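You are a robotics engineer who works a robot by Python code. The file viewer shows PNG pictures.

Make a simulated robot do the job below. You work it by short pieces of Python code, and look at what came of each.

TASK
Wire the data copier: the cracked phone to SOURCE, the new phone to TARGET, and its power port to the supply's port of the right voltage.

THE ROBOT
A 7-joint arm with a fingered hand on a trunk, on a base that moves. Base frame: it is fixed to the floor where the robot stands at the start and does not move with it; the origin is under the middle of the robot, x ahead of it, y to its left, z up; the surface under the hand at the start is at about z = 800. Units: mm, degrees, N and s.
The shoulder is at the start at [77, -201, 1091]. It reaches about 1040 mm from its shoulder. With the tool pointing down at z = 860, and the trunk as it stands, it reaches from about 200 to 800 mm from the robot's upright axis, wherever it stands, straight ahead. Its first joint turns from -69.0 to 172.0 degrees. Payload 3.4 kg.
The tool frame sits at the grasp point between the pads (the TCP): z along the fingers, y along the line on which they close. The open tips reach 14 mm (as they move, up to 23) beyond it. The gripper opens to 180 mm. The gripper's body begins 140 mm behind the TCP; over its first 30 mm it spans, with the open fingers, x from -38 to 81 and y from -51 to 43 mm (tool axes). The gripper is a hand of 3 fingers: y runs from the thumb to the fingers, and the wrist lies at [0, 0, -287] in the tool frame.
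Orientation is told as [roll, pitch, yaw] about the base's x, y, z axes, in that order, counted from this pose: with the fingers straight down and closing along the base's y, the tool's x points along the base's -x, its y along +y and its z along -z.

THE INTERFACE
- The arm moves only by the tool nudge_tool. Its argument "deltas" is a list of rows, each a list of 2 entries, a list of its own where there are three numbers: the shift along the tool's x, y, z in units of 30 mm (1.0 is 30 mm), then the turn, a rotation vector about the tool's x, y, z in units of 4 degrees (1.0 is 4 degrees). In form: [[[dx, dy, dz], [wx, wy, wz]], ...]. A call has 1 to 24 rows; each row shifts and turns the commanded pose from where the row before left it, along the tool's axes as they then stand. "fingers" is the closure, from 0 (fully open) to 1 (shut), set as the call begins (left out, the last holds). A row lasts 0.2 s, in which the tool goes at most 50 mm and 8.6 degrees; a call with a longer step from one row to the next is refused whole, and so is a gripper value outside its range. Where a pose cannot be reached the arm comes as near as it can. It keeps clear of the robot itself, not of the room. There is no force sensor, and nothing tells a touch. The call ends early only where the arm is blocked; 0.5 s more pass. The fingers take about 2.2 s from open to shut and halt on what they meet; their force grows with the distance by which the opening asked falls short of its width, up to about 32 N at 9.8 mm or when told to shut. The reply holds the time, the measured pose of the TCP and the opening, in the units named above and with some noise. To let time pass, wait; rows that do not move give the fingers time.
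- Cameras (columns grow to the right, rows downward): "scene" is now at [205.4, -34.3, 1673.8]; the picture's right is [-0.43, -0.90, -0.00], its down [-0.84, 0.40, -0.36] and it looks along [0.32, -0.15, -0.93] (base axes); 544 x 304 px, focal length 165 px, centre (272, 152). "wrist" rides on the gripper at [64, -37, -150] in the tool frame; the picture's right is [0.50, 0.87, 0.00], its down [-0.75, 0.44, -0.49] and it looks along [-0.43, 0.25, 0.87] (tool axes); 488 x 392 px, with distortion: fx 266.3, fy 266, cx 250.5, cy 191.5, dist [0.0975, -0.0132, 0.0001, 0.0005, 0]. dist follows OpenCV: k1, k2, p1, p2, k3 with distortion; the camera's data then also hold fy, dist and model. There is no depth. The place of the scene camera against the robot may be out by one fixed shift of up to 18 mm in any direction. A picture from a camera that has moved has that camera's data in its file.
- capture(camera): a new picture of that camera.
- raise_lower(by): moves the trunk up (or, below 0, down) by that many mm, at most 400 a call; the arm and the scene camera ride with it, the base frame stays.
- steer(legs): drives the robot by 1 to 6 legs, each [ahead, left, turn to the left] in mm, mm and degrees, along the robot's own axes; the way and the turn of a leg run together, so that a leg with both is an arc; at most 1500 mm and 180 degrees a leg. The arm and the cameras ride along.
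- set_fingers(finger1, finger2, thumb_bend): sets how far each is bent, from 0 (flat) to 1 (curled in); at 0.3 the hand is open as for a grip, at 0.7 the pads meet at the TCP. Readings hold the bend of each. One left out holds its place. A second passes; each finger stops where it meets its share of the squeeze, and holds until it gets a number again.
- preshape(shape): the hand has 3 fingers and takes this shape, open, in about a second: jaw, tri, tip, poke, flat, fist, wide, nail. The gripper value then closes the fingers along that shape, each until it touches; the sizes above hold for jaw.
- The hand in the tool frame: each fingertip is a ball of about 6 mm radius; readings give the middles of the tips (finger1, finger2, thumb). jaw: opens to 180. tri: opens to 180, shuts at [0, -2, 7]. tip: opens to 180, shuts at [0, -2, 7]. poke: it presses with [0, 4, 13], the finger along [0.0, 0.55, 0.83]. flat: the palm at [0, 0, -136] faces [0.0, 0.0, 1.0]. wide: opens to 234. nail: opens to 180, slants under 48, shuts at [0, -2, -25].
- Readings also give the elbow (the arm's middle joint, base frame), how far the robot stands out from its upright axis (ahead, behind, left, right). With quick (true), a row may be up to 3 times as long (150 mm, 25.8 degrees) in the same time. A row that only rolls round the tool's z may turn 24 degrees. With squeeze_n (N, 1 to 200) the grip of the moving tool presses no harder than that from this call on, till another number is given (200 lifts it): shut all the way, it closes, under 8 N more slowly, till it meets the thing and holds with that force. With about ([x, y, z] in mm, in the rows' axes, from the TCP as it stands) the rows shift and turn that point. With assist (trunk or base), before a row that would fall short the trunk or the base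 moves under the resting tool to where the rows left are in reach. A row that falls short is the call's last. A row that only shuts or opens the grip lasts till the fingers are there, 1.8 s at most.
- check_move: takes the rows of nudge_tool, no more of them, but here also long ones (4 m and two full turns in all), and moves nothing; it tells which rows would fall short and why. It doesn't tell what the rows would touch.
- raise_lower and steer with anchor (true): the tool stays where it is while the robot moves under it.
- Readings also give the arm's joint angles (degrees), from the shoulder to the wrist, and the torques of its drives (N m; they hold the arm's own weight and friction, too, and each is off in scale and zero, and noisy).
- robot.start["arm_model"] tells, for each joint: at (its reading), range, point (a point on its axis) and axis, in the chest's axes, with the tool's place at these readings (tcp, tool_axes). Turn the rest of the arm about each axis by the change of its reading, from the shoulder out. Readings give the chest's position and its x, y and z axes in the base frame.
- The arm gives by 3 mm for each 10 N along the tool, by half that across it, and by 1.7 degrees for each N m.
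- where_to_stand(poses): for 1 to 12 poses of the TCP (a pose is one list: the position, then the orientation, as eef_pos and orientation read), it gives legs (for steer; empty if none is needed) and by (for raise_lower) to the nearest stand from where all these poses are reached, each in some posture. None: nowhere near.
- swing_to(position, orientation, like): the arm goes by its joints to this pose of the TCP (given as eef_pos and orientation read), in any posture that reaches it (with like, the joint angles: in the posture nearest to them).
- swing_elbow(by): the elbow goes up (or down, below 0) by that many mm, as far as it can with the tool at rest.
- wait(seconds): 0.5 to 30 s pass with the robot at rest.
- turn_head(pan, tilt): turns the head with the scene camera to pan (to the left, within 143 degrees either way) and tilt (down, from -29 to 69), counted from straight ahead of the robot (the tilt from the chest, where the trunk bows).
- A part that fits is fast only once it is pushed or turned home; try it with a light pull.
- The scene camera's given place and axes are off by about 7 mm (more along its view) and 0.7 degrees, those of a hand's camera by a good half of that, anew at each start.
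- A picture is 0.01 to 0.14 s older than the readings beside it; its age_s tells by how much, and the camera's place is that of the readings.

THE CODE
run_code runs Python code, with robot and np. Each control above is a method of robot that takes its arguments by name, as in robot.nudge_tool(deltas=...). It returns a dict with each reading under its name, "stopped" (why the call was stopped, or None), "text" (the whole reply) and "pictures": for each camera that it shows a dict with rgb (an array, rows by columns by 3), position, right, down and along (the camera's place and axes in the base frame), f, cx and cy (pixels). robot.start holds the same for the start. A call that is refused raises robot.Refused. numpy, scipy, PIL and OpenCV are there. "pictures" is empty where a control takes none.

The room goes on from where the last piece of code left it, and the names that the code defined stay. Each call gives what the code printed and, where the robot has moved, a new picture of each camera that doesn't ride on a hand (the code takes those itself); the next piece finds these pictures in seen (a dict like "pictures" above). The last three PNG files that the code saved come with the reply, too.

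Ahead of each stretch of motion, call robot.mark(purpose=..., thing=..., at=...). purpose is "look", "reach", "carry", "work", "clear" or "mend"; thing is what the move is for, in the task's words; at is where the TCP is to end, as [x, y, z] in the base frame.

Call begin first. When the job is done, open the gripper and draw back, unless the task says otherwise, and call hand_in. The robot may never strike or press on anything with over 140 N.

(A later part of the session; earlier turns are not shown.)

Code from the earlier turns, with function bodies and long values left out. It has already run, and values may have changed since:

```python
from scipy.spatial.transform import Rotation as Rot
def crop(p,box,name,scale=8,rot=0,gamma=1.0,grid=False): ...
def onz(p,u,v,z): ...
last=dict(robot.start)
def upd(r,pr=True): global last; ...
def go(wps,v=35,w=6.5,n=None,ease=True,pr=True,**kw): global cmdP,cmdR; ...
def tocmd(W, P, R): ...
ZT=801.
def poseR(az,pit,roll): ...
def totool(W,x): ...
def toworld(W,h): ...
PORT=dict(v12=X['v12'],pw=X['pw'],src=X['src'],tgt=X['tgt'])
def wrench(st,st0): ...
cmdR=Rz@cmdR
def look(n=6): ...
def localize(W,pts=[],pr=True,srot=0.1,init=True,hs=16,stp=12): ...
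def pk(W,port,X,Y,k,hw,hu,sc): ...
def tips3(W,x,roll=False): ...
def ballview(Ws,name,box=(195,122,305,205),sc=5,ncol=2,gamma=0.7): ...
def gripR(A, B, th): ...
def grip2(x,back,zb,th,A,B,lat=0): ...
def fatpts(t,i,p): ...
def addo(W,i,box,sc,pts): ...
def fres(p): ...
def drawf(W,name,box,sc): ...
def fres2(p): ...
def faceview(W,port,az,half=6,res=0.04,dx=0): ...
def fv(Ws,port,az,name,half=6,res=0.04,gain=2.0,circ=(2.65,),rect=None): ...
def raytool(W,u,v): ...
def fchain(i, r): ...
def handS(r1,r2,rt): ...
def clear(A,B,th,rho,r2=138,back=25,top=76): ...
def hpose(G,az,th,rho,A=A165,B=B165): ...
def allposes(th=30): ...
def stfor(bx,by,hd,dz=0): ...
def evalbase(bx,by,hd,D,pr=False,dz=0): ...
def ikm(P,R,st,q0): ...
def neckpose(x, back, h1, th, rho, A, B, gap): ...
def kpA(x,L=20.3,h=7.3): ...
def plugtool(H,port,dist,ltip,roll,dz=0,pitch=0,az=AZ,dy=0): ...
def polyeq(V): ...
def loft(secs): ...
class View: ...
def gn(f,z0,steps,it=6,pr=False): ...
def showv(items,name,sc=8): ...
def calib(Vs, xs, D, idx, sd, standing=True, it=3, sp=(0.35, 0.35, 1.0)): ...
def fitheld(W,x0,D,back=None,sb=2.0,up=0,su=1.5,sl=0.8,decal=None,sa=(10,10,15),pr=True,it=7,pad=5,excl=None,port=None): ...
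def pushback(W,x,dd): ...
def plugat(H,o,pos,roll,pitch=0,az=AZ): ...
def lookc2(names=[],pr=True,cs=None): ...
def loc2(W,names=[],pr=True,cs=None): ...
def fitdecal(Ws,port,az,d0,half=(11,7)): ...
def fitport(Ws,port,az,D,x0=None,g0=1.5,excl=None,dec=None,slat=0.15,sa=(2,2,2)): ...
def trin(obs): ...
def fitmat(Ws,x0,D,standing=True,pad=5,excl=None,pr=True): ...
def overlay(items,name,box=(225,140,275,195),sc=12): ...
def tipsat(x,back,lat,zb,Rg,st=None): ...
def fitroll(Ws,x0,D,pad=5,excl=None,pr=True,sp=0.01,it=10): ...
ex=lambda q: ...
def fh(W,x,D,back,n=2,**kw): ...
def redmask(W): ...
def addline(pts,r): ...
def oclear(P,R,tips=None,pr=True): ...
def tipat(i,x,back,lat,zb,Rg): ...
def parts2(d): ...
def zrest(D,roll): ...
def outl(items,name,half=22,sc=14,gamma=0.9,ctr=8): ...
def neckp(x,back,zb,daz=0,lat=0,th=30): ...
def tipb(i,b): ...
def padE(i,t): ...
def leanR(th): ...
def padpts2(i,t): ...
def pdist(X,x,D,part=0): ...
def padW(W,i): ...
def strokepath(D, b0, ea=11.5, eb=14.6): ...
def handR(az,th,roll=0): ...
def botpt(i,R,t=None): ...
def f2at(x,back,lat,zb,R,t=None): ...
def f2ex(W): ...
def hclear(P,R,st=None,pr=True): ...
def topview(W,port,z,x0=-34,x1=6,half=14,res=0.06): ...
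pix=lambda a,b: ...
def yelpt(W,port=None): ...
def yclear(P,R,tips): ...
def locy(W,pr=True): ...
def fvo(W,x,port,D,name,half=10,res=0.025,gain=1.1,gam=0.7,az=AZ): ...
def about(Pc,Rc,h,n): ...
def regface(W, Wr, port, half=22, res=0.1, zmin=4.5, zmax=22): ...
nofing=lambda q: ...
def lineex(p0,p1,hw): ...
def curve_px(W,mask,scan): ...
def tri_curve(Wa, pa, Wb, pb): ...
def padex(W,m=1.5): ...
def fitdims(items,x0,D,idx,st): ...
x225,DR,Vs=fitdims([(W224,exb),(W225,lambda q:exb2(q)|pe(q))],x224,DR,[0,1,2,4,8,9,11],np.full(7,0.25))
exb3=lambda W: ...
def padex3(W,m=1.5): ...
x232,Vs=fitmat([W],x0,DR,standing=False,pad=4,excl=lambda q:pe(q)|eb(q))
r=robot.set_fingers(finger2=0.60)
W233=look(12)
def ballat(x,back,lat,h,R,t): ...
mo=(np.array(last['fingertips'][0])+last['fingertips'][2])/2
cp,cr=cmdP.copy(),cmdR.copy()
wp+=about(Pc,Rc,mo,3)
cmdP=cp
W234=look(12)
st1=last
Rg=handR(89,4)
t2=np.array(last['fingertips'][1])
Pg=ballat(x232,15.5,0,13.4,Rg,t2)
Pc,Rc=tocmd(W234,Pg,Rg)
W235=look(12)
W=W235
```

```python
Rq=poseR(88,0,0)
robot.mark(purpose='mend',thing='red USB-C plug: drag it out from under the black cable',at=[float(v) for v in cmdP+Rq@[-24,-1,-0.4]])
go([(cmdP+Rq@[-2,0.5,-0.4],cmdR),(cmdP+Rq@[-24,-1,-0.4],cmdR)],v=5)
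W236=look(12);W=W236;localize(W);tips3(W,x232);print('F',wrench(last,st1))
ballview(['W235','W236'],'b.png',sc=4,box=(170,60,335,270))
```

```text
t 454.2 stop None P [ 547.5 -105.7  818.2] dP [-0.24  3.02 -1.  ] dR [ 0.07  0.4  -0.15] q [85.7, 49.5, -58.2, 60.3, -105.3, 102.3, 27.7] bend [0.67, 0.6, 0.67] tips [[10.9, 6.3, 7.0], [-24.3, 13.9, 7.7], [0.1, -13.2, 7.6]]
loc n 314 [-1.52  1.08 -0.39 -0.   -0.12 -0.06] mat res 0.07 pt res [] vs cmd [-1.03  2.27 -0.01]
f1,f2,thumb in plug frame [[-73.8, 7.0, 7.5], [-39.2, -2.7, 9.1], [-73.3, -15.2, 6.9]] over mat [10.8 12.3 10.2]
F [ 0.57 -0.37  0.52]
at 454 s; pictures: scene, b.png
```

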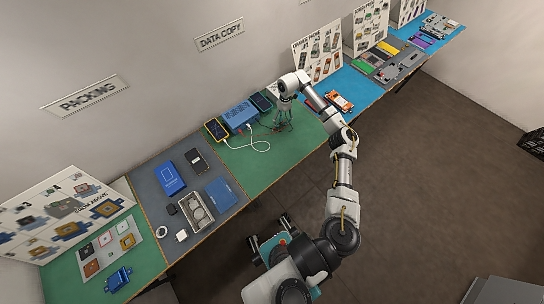

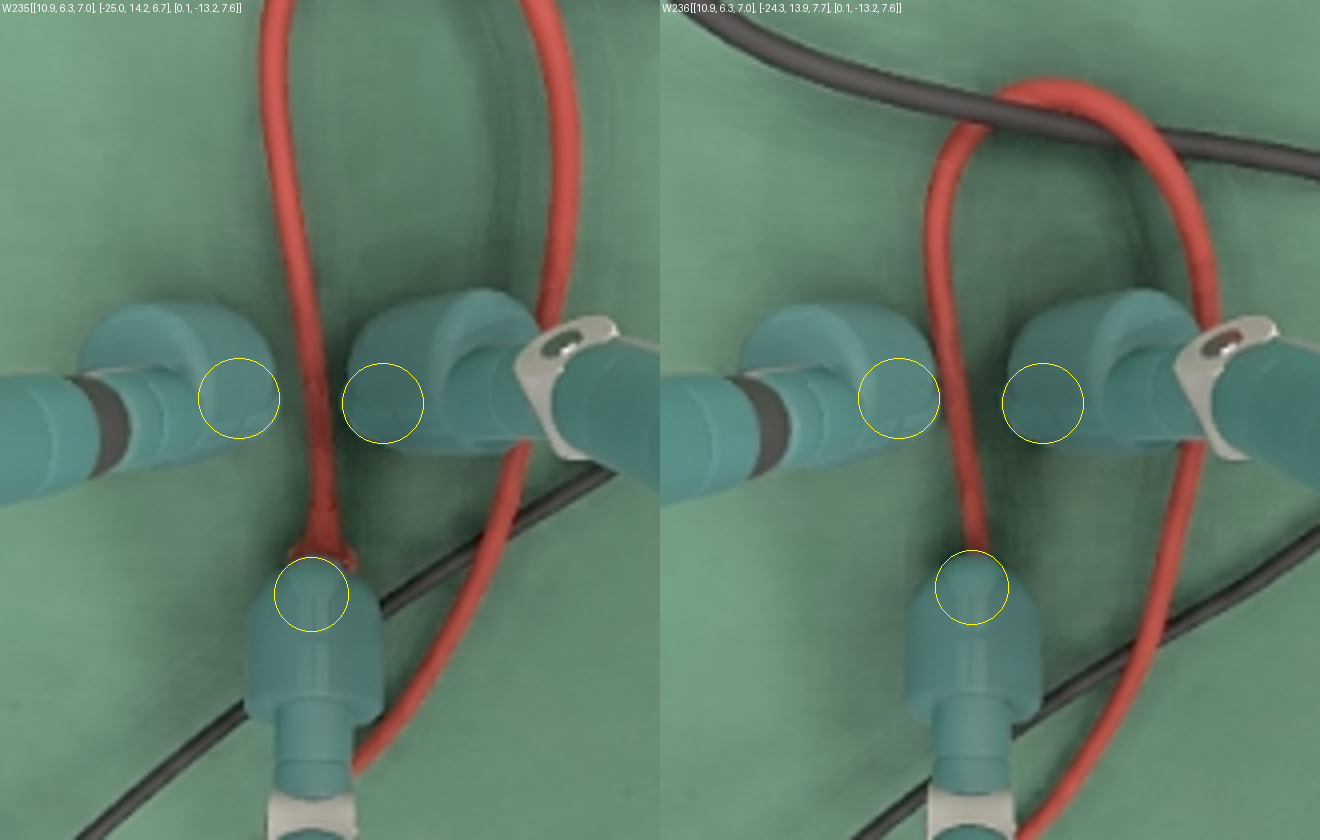

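```python
go([(cmdP+Rq@[2,0,9],cmdR),(cmdP+Rq@[31,0,14],cmdR)],v=8)
W237=look(16);W=W237;localize(W);tips3(W,x232)
ballview(['W236','W237'],'b.png',sc=4,box=(170,60,335,270))
crop(W,(215,140,295,220),'c.png',scale=12,grid=10)
```

```text
t 456.0 stop None P [547.1 -75.6 832.8] dP [-1.73  2.14 -0.4 ] dR [-0.07  0.36 -0.15] q [86.4, 48.6, -58.1, 64.1, -104.7, 104.0, 32.3] bend [0.67, 0.6, 0.67] tips [[10.9, 6.3, 7.0], [-24.3, 13.9, 7.7], [0.1, -13.2, 7.6]]
loc n 457 [-0.12  0.43  0.    0.   -0.06 -0.08] mat res 0.07 pt res [] vs cmd [-0.81  1.29  0.54]
f1,f2,thumb in plug frame [[-43.8, 7.4, 22.0], [-9.1, -2.3, 23.6], [-43.3, -14.9, 21.4]] over mat [25.3 26.8 24.7]
at 456 s; pictures: scene, b.png, c.png
```

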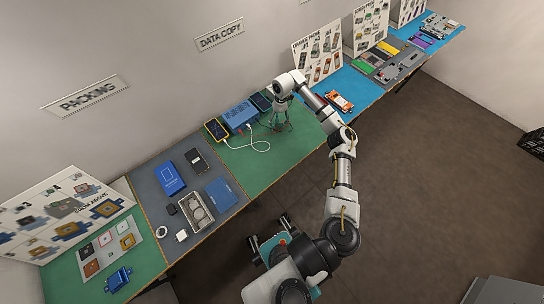

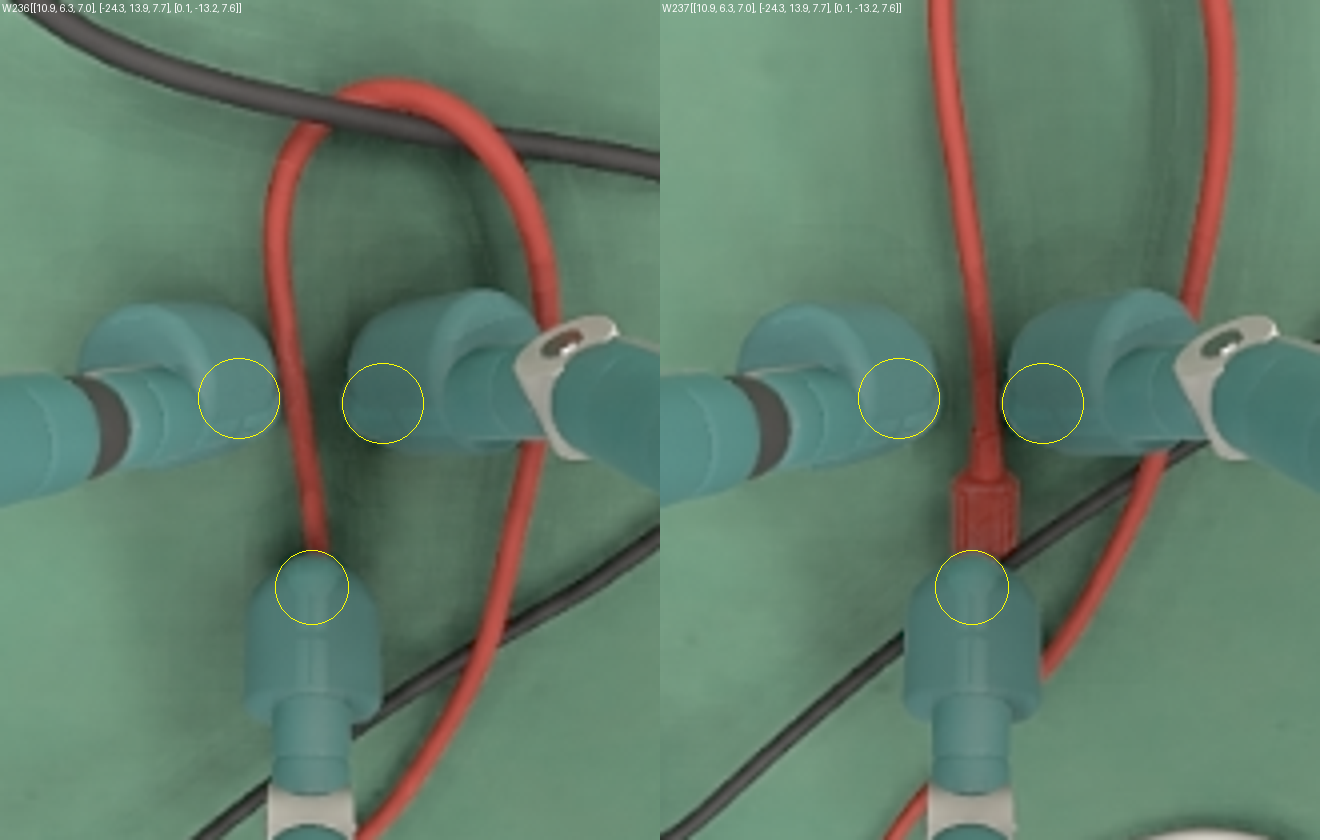

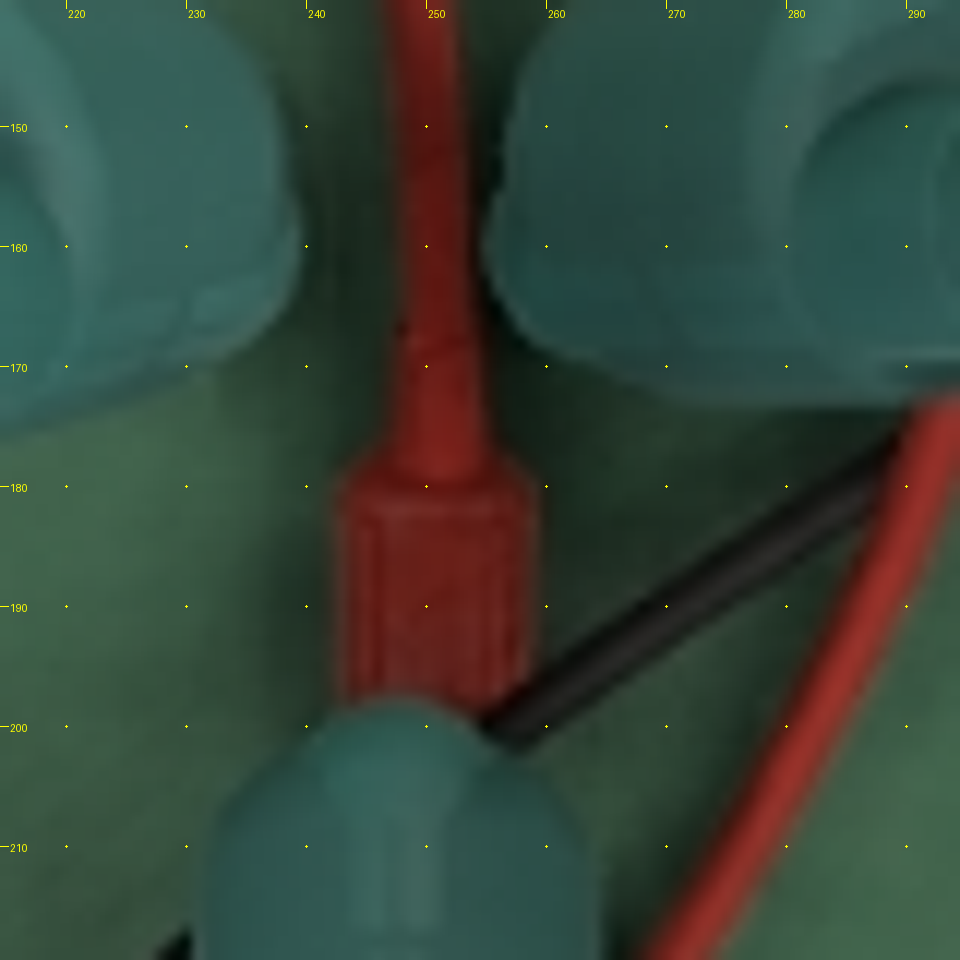

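```python
r=robot.set_fingers(finger2=0.59);upd(r)
W238=look(16);W=W238;localize(W)
pe=padex3(W);eb=lineex((256,201),(288,180),3.5)
x238,Vs=fitmat([W],x232,DR,standing=False,pad=4,excl=lambda q:pe(q)|eb(q));tips3(W,x238)
showv([(Vs[0],x238,DR)],'v.png',sc=12)
for (u,v),h in[((257.5,200),8),((272,190),5),((287,180.3),3.5)]: print(((onz(W,u,v,ZT+h)-x238[:3])@poseR(x238[3],0,0)).round(1))
a=np.clip(W['rgb'],0,255).astype(np.uint8)
crop(W,(175,170,285,280),'c.png',scale=9,grid=10)
```

```text
t 456.9 stop None P [547.  -75.4 832.3] dP [-1.83  2.34 -0.9 ] dR [-0.02  0.45 -0.15] q [86.3, 48.6, -58.1, 64.1, -104.7, 104.0, 32.3] bend [0.67, 0.59, 0.67] tips [[10.9, 6.3, 7.0], [-27.6, 16.2, 8.7], [0.1, -13.2, 7.6]]
loc n 459 [-1.85  0.8  -0.69  0.   -0.11  0.16] mat res 0.08 pt res [] vs cmd [-0.96  1.6   0.12]
[546.42 -36.65 804.29  89.17   0.   180.  ] [0.25 0.23 0.71] 2.8
f1,f2,thumb in plug frame [[-45.2, 8.9, 21.6], [-7.0, -1.9, 22.4], [-45.7, -13.4, 21.0]] over mat [24.9 25.7 24.3]
[-3.5  5.1  4.7]
[-10.6  15.9   1.7]
[-18.2  26.8   0.2]
at 457 s; pictures: scene, v.png, c.png
```

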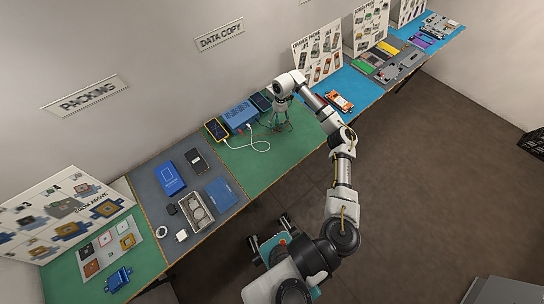

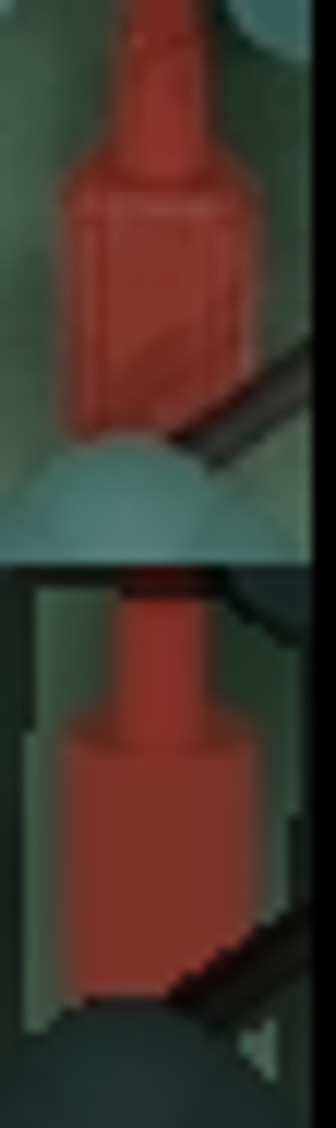

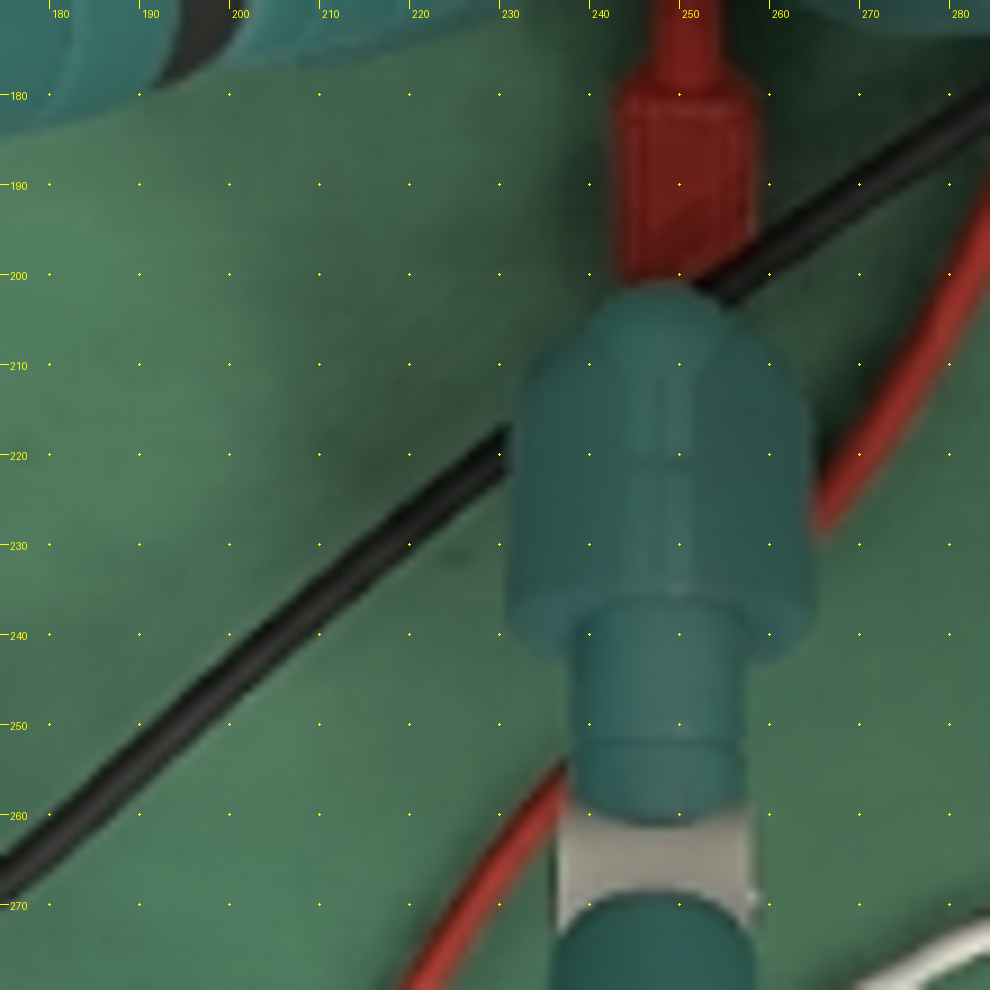

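```python
Rg=handR(x238[3],2);t2=np.array([-27.3,15.8,8.2])
Pg=ballat(x238,-9,0.3,12.6,Rg,t2);Pc,Rc=tocmd(W238,Pg,Rg);st1=last
robot.mark(purpose='mend',thing='red USB-C plug: press its tip down to raise the neck',at=[float(v) for v in Pc+[0,0,-2.5]])
go([(Pc+[0,0,10],Rc),(Pc,Rc)],v=5,squeeze_n=7)
W239=look(16);W=W239;localize(W);tips3(W,x238);print('F',wrench(last,st1))
def fittilt(W,x0,D,excl,th0=0):
    V=View(W,x0,d=D,pad=5,excl=excl);EQ=parts2(D)
    def X(z):
        th=th0+z[3];R=poseR(x0[3]+z[2],-th,180);R0=poseR(x0[3]+z[2],-th,0);piv=np.r_[x0[:2]+z[:2],ZT]
        return np.r_[piv+R0@[0,0,D[2]/2],x0[3]+z[2],-th,180]
    z,r,sg=gn(lambda z:np.r_[V.res(X(z),EQ),np.repeat(z[:2]/1.0,16)/4*2.5],np.zeros(4),np.array([.25,.25,.8,1.0]),it=10)
    x=X(z);print('tilt fit',x,(sg*2.5).round(2),round(r.std()*6,1),'neck h',round((x[:3]+poseR(*x[3:])@[-26,0,0])[2]-ZT,1));return x,V
pe=padex3(W)
x239,V=fittilt(W,x238,DR,pe)
showv([(V,x239,DR)],'v.png',sc=12)
ballview(['W238','W239'],'b.png',sc=6,box=(195,122,305,235))
```

```text
t 458.9 stop None P [545.7 -58.  819.3] dP [-1.08  3.05 -1.27] dR [-0.11  0.6   0.05] q [85.3, 48.1, -59.0, 67.6, -105.6, 103.5, 35.4] bend [0.67, 0.59, 0.67] tips [[10.9, 6.3, 7.0], [-27.6, 16.2, 8.7], [0.1, -13.2, 7.6]]
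loc n 331 [ 0.21  0.16  0.7  -0.01 -0.17  0.12] mat res 0.09 pt res [] vs cmd [-1.03  1.71  1.3 ]
f1,f2,thumb in plug frame [[-28.8, 11.3, 10.4], [9.6, 0.7, 10.0], [-29.1, -11.0, 9.7]] over mat [13.7 13.3 13. ]
F [ 0.03 -0.05  0.26]
tilt fit [546.86 -37.23 804.29  87.89  -3.04 180.  ] [0.1  0.11 0.36 0.68] 6.5 neck h 4.7
at 459 s; pictures: scene, v.png, b.png
```

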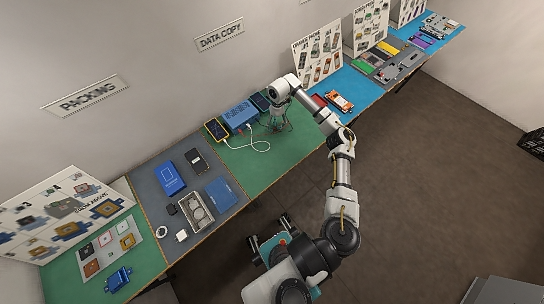

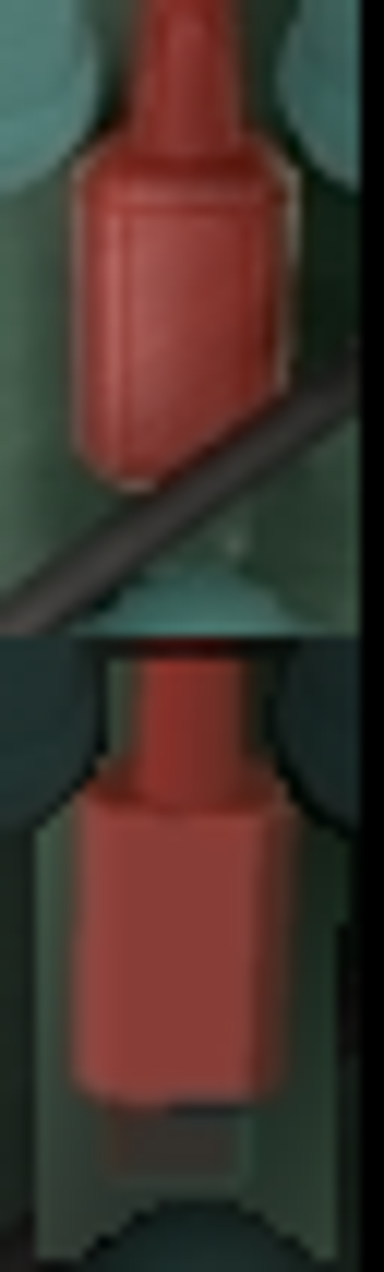

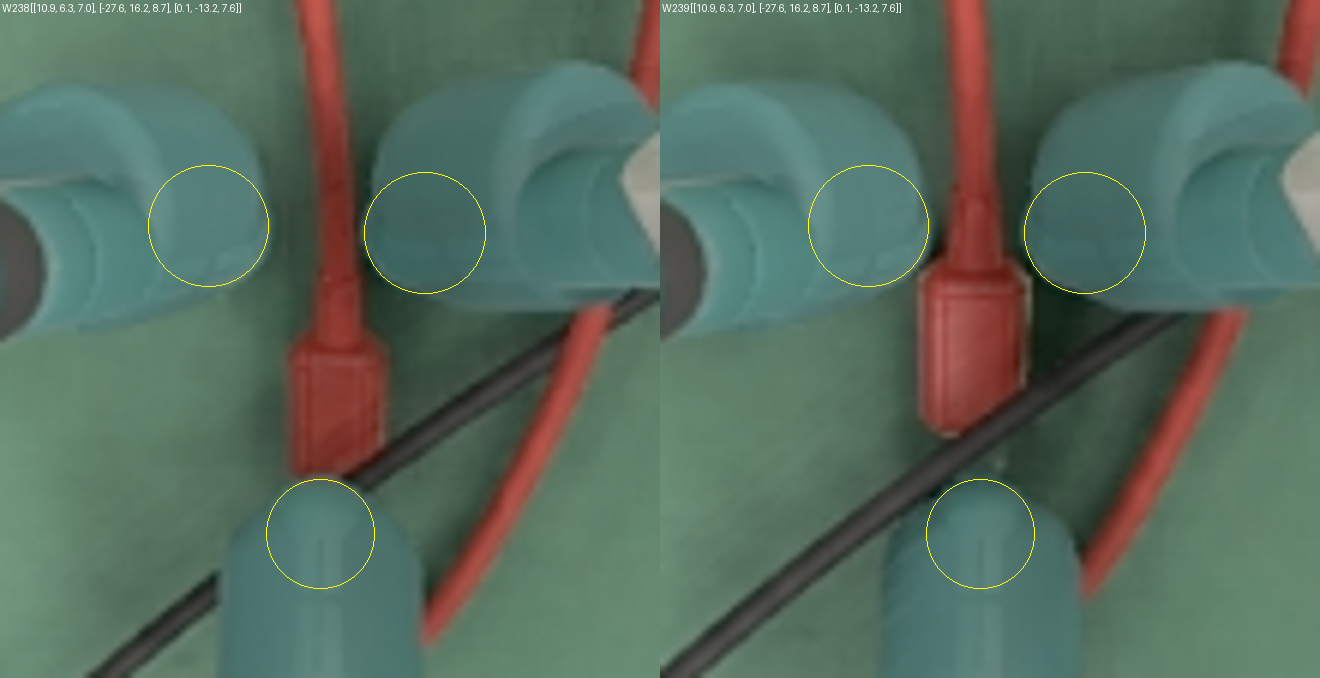

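```python
go([(cmdP+poseR(88,0,0)@[-1.3,0,-0.7],cmdR),(cmdP+poseR(88,0,0)@[-1.1,0,-2.8],cmdR)],v=1.2,n=3)
W240=look(16);W=W240;localize(W);tips3(W,x238);print('F',wrench(last,st1))
pe=padex3(W);eb=exb3(W)
for th in(3,12): x240,V=fittilt(W,x238,DR,lambda q:pe(q)|eb(q),th)
showv([(V,x240,DR)],'v.png',sc=12)
ballview(['W239','W240'],'b.png',sc=6,box=(195,122,305,235))
```

```text
t 459.9 stop None P [545.9 -60.8 816.8] dP [-0.84  1.35 -0.97] dR [-0.16  0.51 -0.05] q [85.1, 48.2, -59.0, 67.3, -105.7, 103.2, 35.1] bend [0.67, 0.59, 0.67] tips [[10.9, 6.3, 7.0], [-27.6, 16.2, 8.7], [0.1, -13.2, 7.6]]
loc n 319 [-1.48  0.8   0.1  -0.02 -0.07  0.09] mat res 0.08 pt res [] vs cmd [-0.85  1.45  0.64]
f1,f2,thumb in plug frame [[-30.1, 11.1, 7.0], [8.2, 0.5, 6.5], [-30.4, -11.2, 6.3]] over mat [10.2  9.8  9.5]
F [ 0.21 -0.28  0.68]
tilt fit [546.86 -36.64 804.25  91.55  -8.45 180.  ] [0.12 0.18 0.34 0.66] 5.3 neck h 7.1
tilt fit [546.6  -36.42 804.24  92.01 -10.06 180.  ] [0.13 0.16 0.36 0.55] 5.3 neck h 7.8
at 460 s; pictures: scene, v.png, b.png
```

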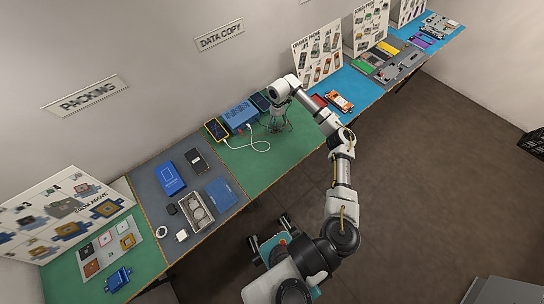

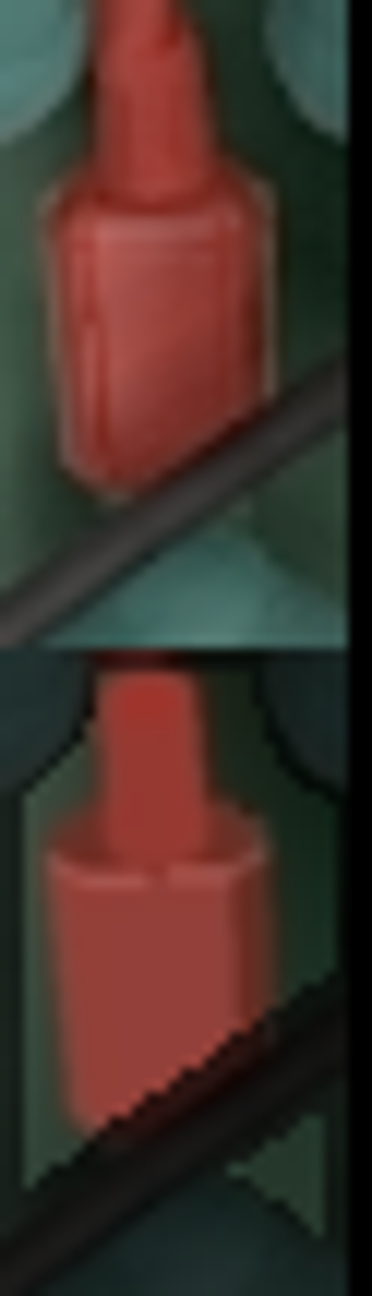

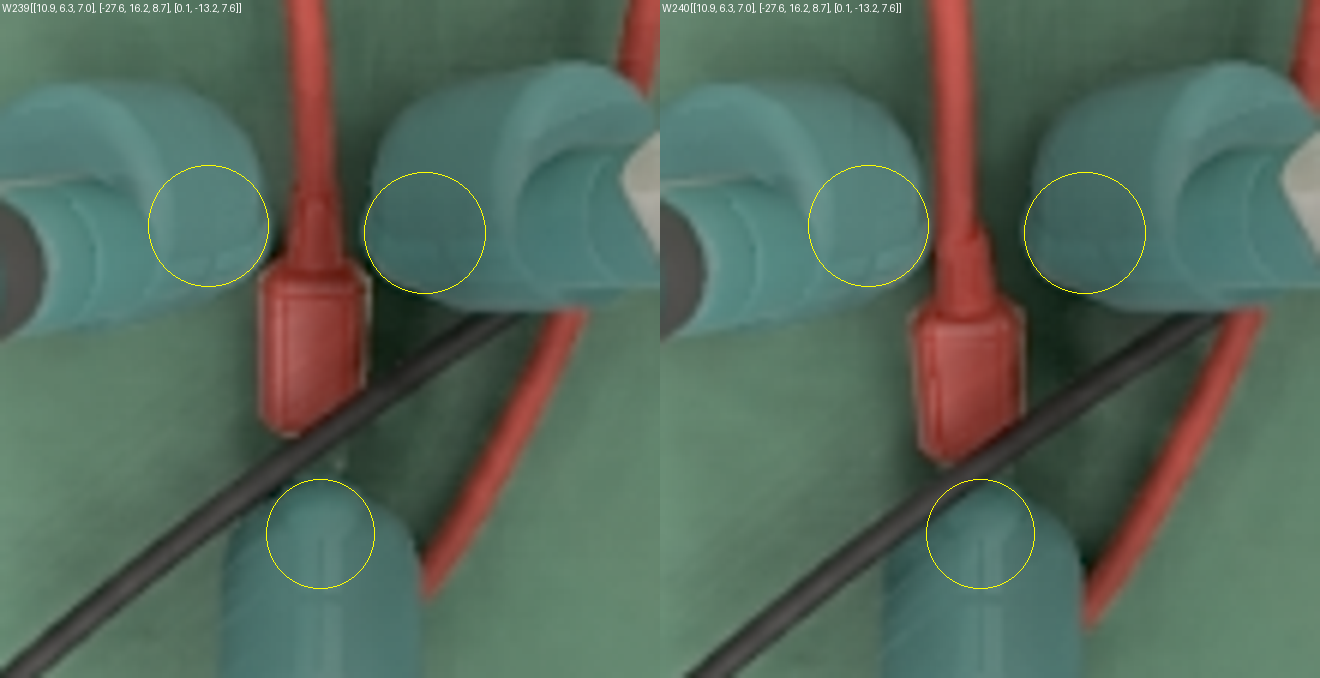

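```python
Rc=poseR(2.2,0,0)@cmdR;Pc=cmdP+cmdR@t2+poseR(90,0,0)@[0.9,0,-0.9]-Rc@t2
go([(Pc,Rc)],n=2)
W241=look(16);W=W241;localize(W);print('F',wrench(last,st1))
pe=padex3(W);eb=exb3(W)
x0=x240.copy();x0[:2]=[546.6,-36.6]
for th in(8,16): x241,V=fittilt(W,x0,DR,lambda q:pe(q)|eb(q),th)
tips3(W,x241)
showv([(V,x241,DR)],'v.png',sc=12)
ballview(['W240','W241'],'b.png',sc=6,box=(195,122,305,235))
```

```text
t 460.7 stop None P [547.8 -58.8 815.7] dP [-0.17  2.44 -1.17] dR [-0.19  0.28 -0.16] q [85.0, 48.1, -59.2, 67.4, -105.8, 103.0, 33.3] bend [0.67, 0.59, 0.67] tips [[10.9, 6.3, 7.0], [-27.6, 16.2, 8.7], [0.1, -13.2, 7.6]]
loc n 308 [-1.57  0.78 -0.19  0.01 -0.17  0.36] mat res 0.08 pt res [] vs cmd [-1.28  1.46  0.57]
F [-0.   -0.32  0.36]
tilt fit [547.04 -36.34 804.26  92.84  -8.28 180.  ] [0.11 0.19 0.33 0.64] 5.6 neck h 7.0
tilt fit [546.98 -36.72 804.19  92.82 -14.37 180.  ] [0.12 0.14 0.35 0.64] 5.7 neck h 9.6
f1,f2,thumb in plug frame [[-29.4, 12.5, -1.3], [7.6, 0.7, 7.7], [-30.2, -9.7, -2.1]] over mat [9.3 8.8 8.6]
at 461 s; pictures: scene, v.png, b.png
```

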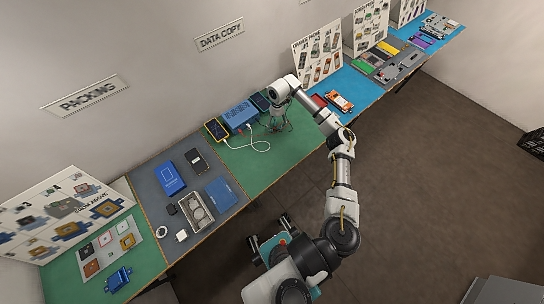

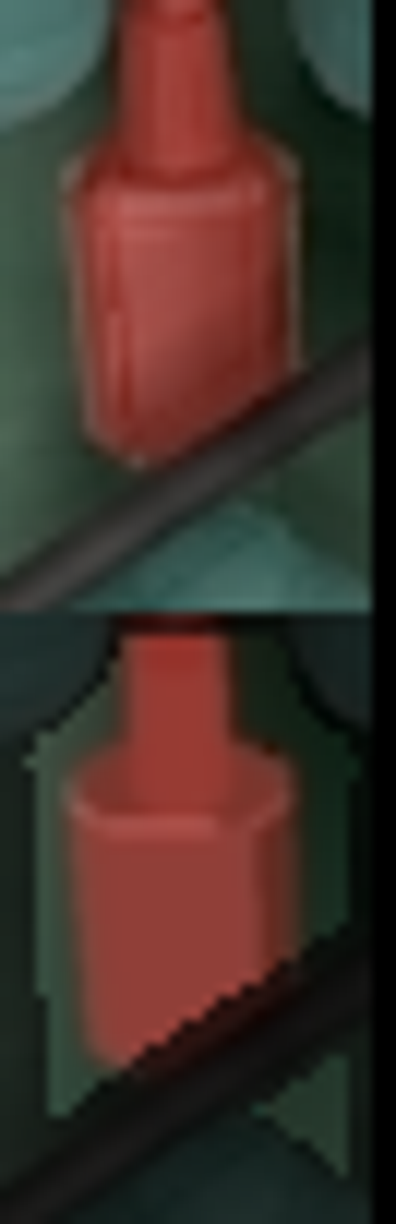

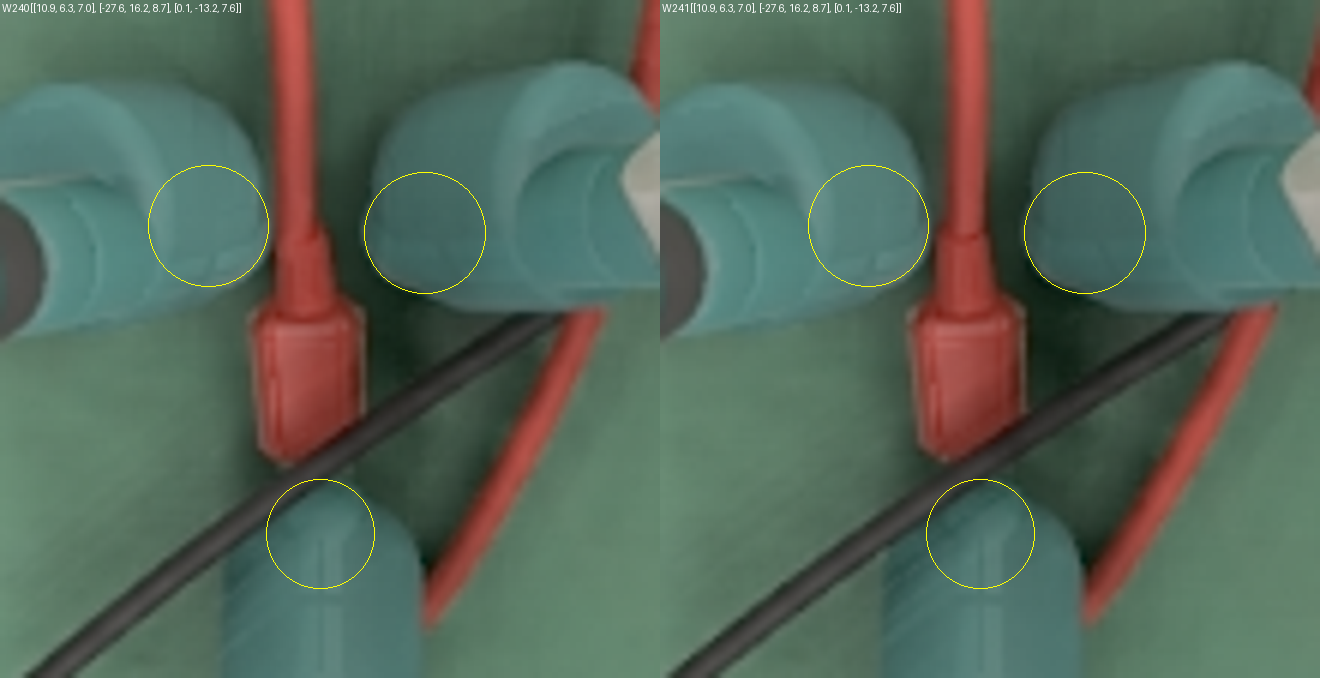

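```python
Rq=poseR(92,0,0)
Rc=poseR(1.3,0,0)@Rot.from_rotvec(-Rq[:,1]*np.radians(1.8)).as_matrix()@cmdR;Pc=cmdP+cmdR@t2+Rq@[0.3,0,-0.5]-Rc@t2
go([(Pc,Rc)],n=2,squeeze_n=7)
W242=look(16);W=W242;localize(W);print('F',wrench(last,st1))
pe=padex3(W);eb=exb3(W)
x242,V=fittilt(W,x0,DR,lambda q:pe(q)|eb(q),11);tips3(W,x242)
r=robot.set_fingers(finger1=0.76,thumb_bend=0.76);upd(r)
W243=look(16);W=W243;localize(W);print('F',wrench(last,st1))
pe=padex3(W);eb=exb3(W)
x243,V=fittilt(W,x0,DR,lambda q:pe(q)|eb(q),11);tips3(W,x243)
ballview(['W242','W243'],'b.png',sc=6,box=(195,122,305,235))
```

```text
t 461.3 stop None P [548.6 -58.5 815.7] dP [-0.09  2.62  0.33] dR [-0.51  0.43 -0.41] q [84.8, 48.1, -58.8, 66.2, -104.7, 102.8, 31.2] bend [0.67, 0.59, 0.67] tips [[10.9, 6.3, 7.0], [-27.6, 16.2, 8.7], [0.1, -13.2, 7.6]]
loc n 338 [-0.69  0.22  0.47  0.16 -0.07  0.07] mat res 0.08 pt res [] vs cmd [-1.33  1.27  0.6 ]
F [-0.08  0.4  -1.31]
tilt fit [546.91 -36.56 804.23  93.55 -10.77 180.  ] [0.13 0.21 0.37 0.71] 5.2 neck h 8.1
f1,f2,thumb in plug frame [[-29.3, 12.0, -1.1], [8.1, 0.6, 6.6], [-29.9, -10.2, -1.9]] over mat [7.6 8.2 7. ]
t 462.3 stop None P [548.5 -58.5 815.5] dP [-0.19  2.62  0.13] dR [-0.42  0.38 -0.31] q [84.7, 48.1, -58.7, 66.1, -104.6, 102.8, 31.1] bend [0.7, 0.59, 0.68] tips [[6.0, 5.9, 6.0], [-26.0, 14.3, 7.1], [-0.4, -7.4, 5.0]]
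loc n 342 [-0.86  0.05  0.37  0.06 -0.08  0.  ] mat res 0.08 pt res [] vs cmd [-1.54  1.37  0.35]
F [ 0.1  -0.21  0.72]
tilt fit [546.95 -35.2  804.18  88.58 -14.77 180.  ] [0.18 0.31 0.72 0.95] 4.6 neck h 9.8
f1,f2,thumb in plug frame [[-27.5, 7.2, -1.6], [3.7, 0.7, 7.4], [-27.8, -7.6, -0.8]] over mat [8.6 9.4 9.5]
at 462 s; pictures: scene, b.png
```

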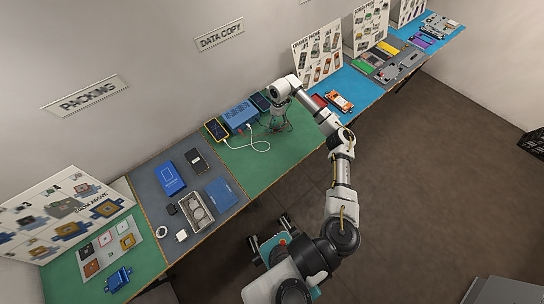

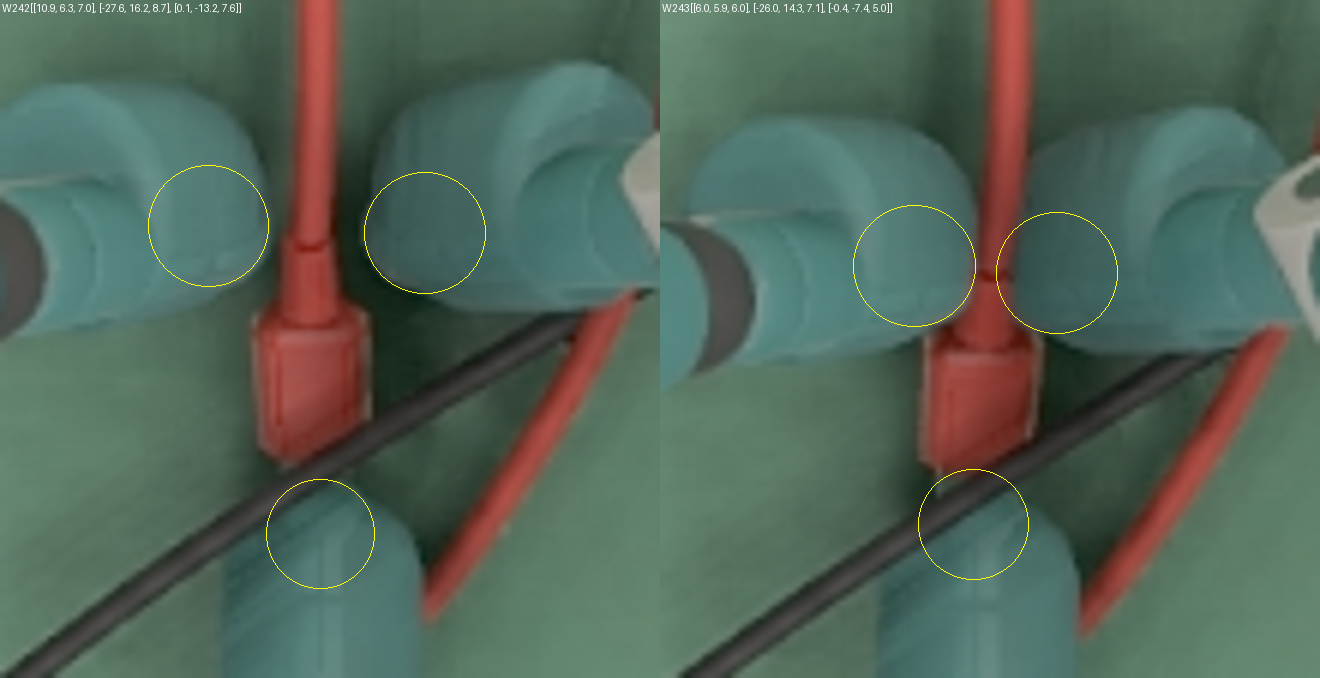

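```python
H1=totool(W243,x243);mt=(np.array(last['fingertips'][0])+last['fingertips'][2])/2
Rq=poseR(91,0,0)
Rc=Rot.from_rotvec(-Rq[:,1]*np.radians(10)).as_matrix()@cmdR;Pc=cmdP+cmdR@mt+[0,0,3]-Rc@mt
robot.mark(purpose='carry',thing='red cable, USB-C plug to the new phone',at=[628,-99,848])
go(about(Pc,Rc,mt,3),v=3,w=3)
r=robot.set_fingers(finger2=0.0);upd(r)
W244=look(16);W=W244;localize(W);print('F',wrench(last,st1))
pe=padex3(W)
ballview(['W243','W244'],'b.png',sc=6,box=(195,122,305,235))
xp=toworld(W,H1);print('pred',xp)
x244,V=fh(W,xp,DR,27.3,n=3,su=2.5,sb=1.5,up=-0.5,excl=pe);tips3(W,x244)
showv([(V,x244,DR)],'v.png',sc=12)
```

```text
t 464.1 stop None P [547.5 -59.9 817.7] dP [-1.21  2.24 -1.01] dR [-0.2   0.14 -0.15] q [82.9, 48.2, -55.4, 59.0, -97.8, 102.5, 25.0] bend [0.7, 0.59, 0.68] tips [[6.0, 5.9, 6.0], [-27.0, 13.7, 7.2], [-0.4, -7.4, 5.0]]
t 465.6 stop None P [547.3 -59.8 818.1] dP [-1.41  2.34 -0.61] dR [-0.2   0.14 -0.15] q [82.9, 48.3, -55.3, 59.2, -97.8, 102.5, 25.1] bend [0.7, 0.46, 0.68] tips [[6.0, 5.9, 6.0], [-52.5, 30.6, 8.9], [-0.4, -7.4, 5.0]]
loc n 428 [ 0.46  0.14 -0.61  0.09 -0.1   0.03] mat res 0.08 pt res [] vs cmd [-1.45  1.6  -0.22]
F [-0.5   0.26  0.56]
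pred [ 547.02  -34.34  811.45   88.72   -4.64 -179.83]
pose [ 547.85  -35.09  810.45   86.47   -8.27 -195.59] sig [0.1 0.1 0.8 0.4 0.7 1.4] pinch [-26.9  -0.3  -1.9] rms 7.1
f1,f2,thumb in plug frame [[-27.0, 7.0, -2.3], [33.0, 5.8, 18.6], [-26.9, -7.8, -1.4]] over mat [11.1 23.1 11.9]
at 466 s; pictures: scene, b.png, v.png
```

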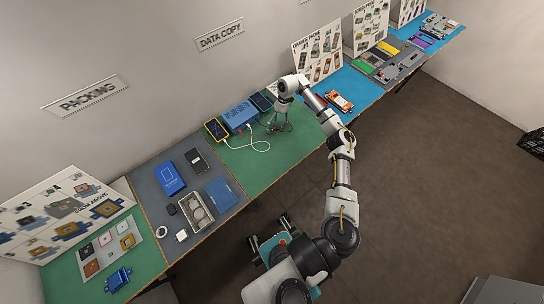

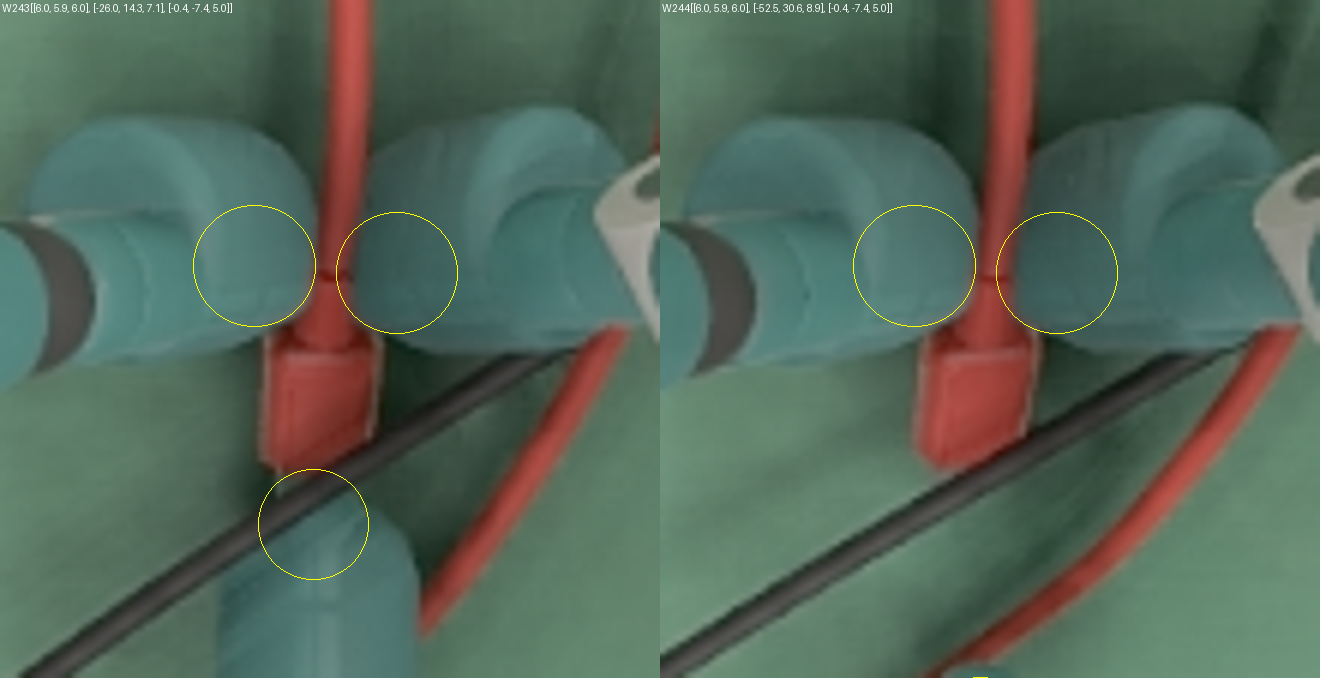

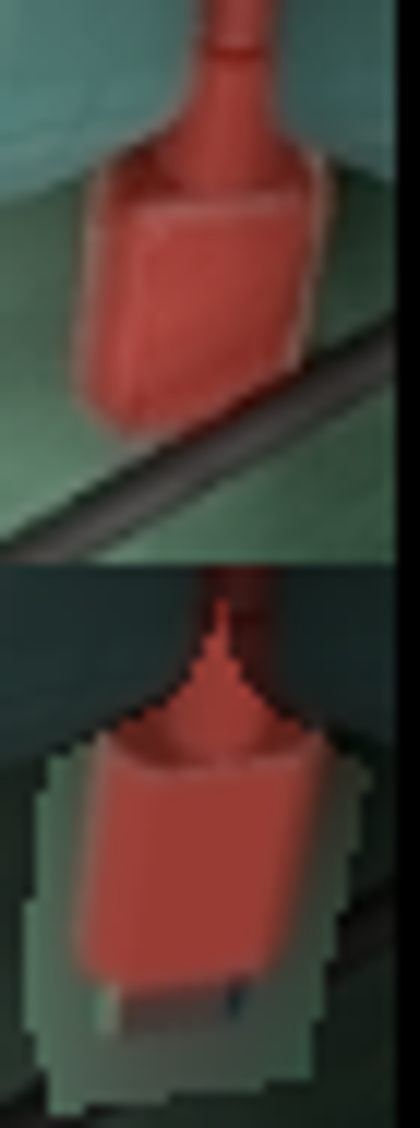

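```python
pin=cmdP+cmdR@mt
R1=poseR(-4,0,0)@cmdR;R2=poseR(-8,0,0)@cmdR
go([(pin+[5,-13,0.5]-R1@mt,R1),(pin+[8,-22,9]-R2@mt,R2)],v=5)
W245=look(16);W=W245;localize(W);print('F',wrench(last,st1))
pe=padex3(W,1.0)
ballview(['W244','W245'],'b.png',sc=6,box=(195,122,305,235))
xp=toworld(W,H1);print('pred',xp)
x245,V=fh(W,xp,DR,27.3,n=3,su=2.5,sb=1.5,up=-0.5,excl=pe);tips3(W,x245)
showv([(V,x245,DR)],'v.png',sc=12)
```

```text
t 467.4 stop None P [556.  -81.2 826.9] dP [-0.9   3.04 -0.81] dR [-0.12  0.24  0.07] q [84.1, 48.5, -54.8, 55.8, -98.4, 101.9, 29.4] bend [0.7, 0.46, 0.68] tips [[6.0, 5.9, 6.0], [-52.5, 30.6, 8.9], [-0.4, -7.4, 5.0]]
loc n 312 [-0.24  0.71 -0.13  0.13  0.02 -0.05] mat res 0.07 pt res [] vs cmd [-0.88  2.22 -0.64]
F [-0.03  0.29  0.02]
pred [ 559.29  -56.01  820.09   81.03   -4.49 -179.74]
pose [ 559.49  -56.2   820.32   79.68   -5.4  -186.7 ] sig [0.1 0.1 0.4 0.4 0.7 1.2] pinch [-27.5  -0.5  -1.9] rms 4.0
f1,f2,thumb in plug frame [[-27.4, 6.8, -2.3], [33.5, 4.6, 15.8], [-27.5, -8.0, -1.5]] over mat [19.7 31.9 20.5]
at 467 s; pictures: scene, b.png, v.png
```

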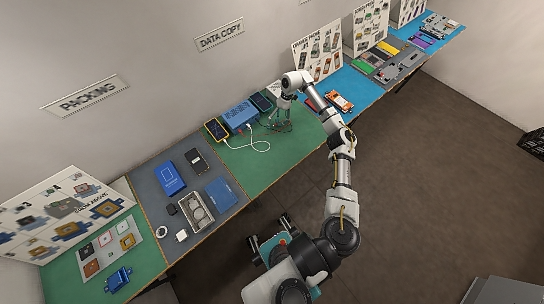

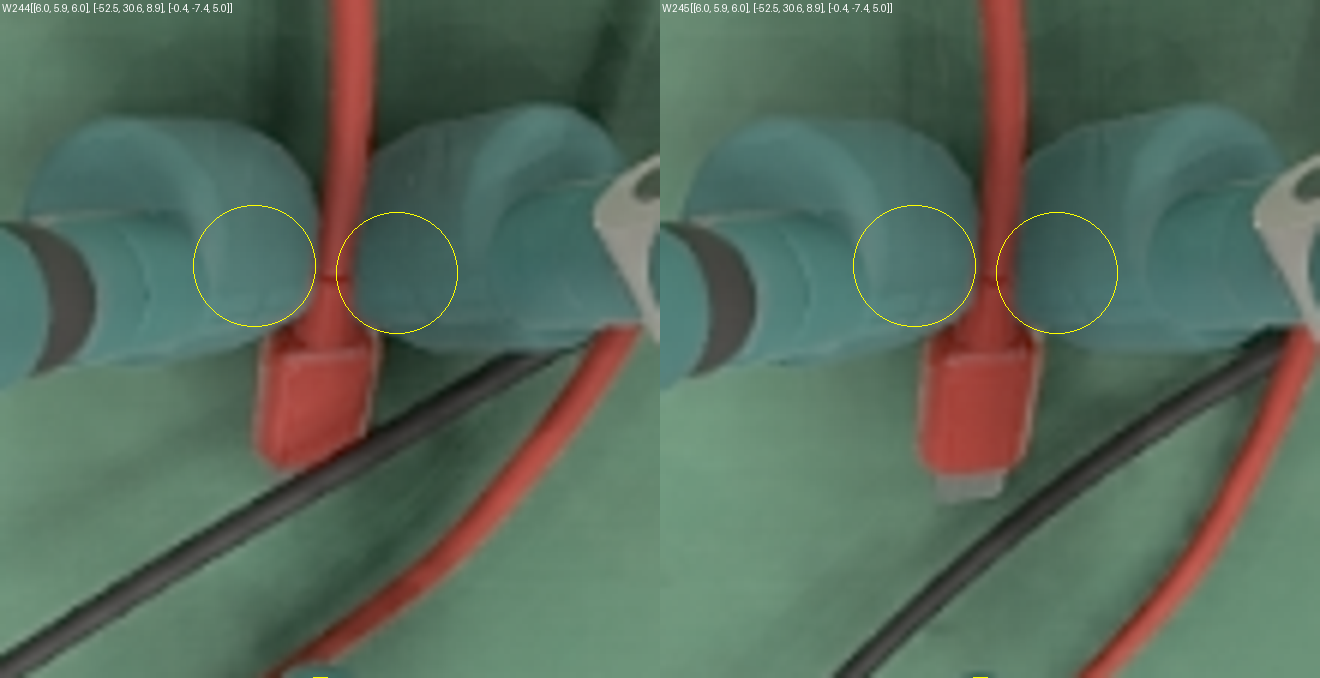

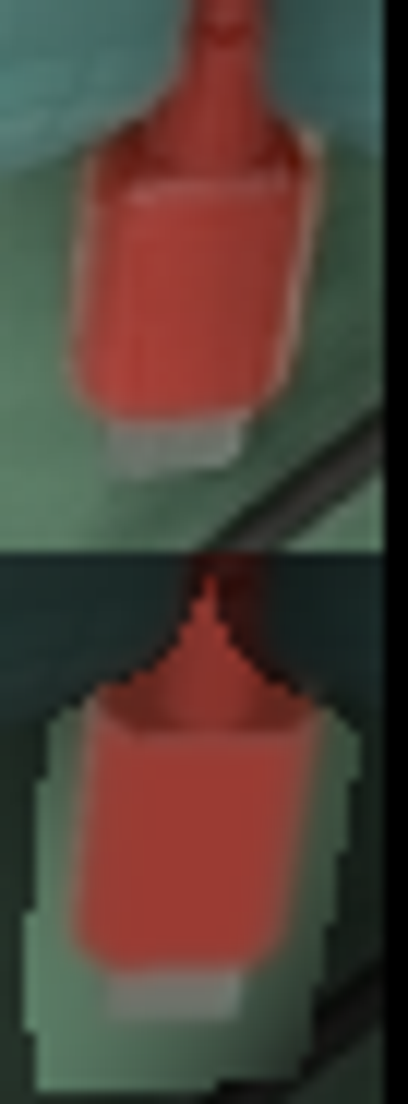

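```python
r=robot.set_fingers(finger2=0.0);upd(r)
H2=totool(W245,x245)
Pp,Rp=plugtool(H2,PORT['teal'],-4.6,6.9,180,pitch=-2)
print(Pp,np.degrees(np.arccos(-Rp[2,2])));hclear(Pp,Rp)
```

```text
t 468.5 stop None P [556.1 -81.1 826.9] dP [-0.8   3.14 -0.81] dR [-0.12  0.24  0.07] q [84.2, 48.5, -54.8, 55.9, -98.4, 101.9, 29.4] bend [0.7, 0.36, 0.68] tips [[6.0, 5.9, 6.0], [-72.0, 42.3, 4.9], [-0.4, -7.4, 5.0]]
[ 628.37 -100.25  846.13] 18.69102197395304
{'mat': (29.1, 27), 'cop': (53.0, 14), 'yel': (262.2, 6), 'teal': (5.3, 13), 'sup': (50.0, 28)}
at 469 s; pictures: scene
```

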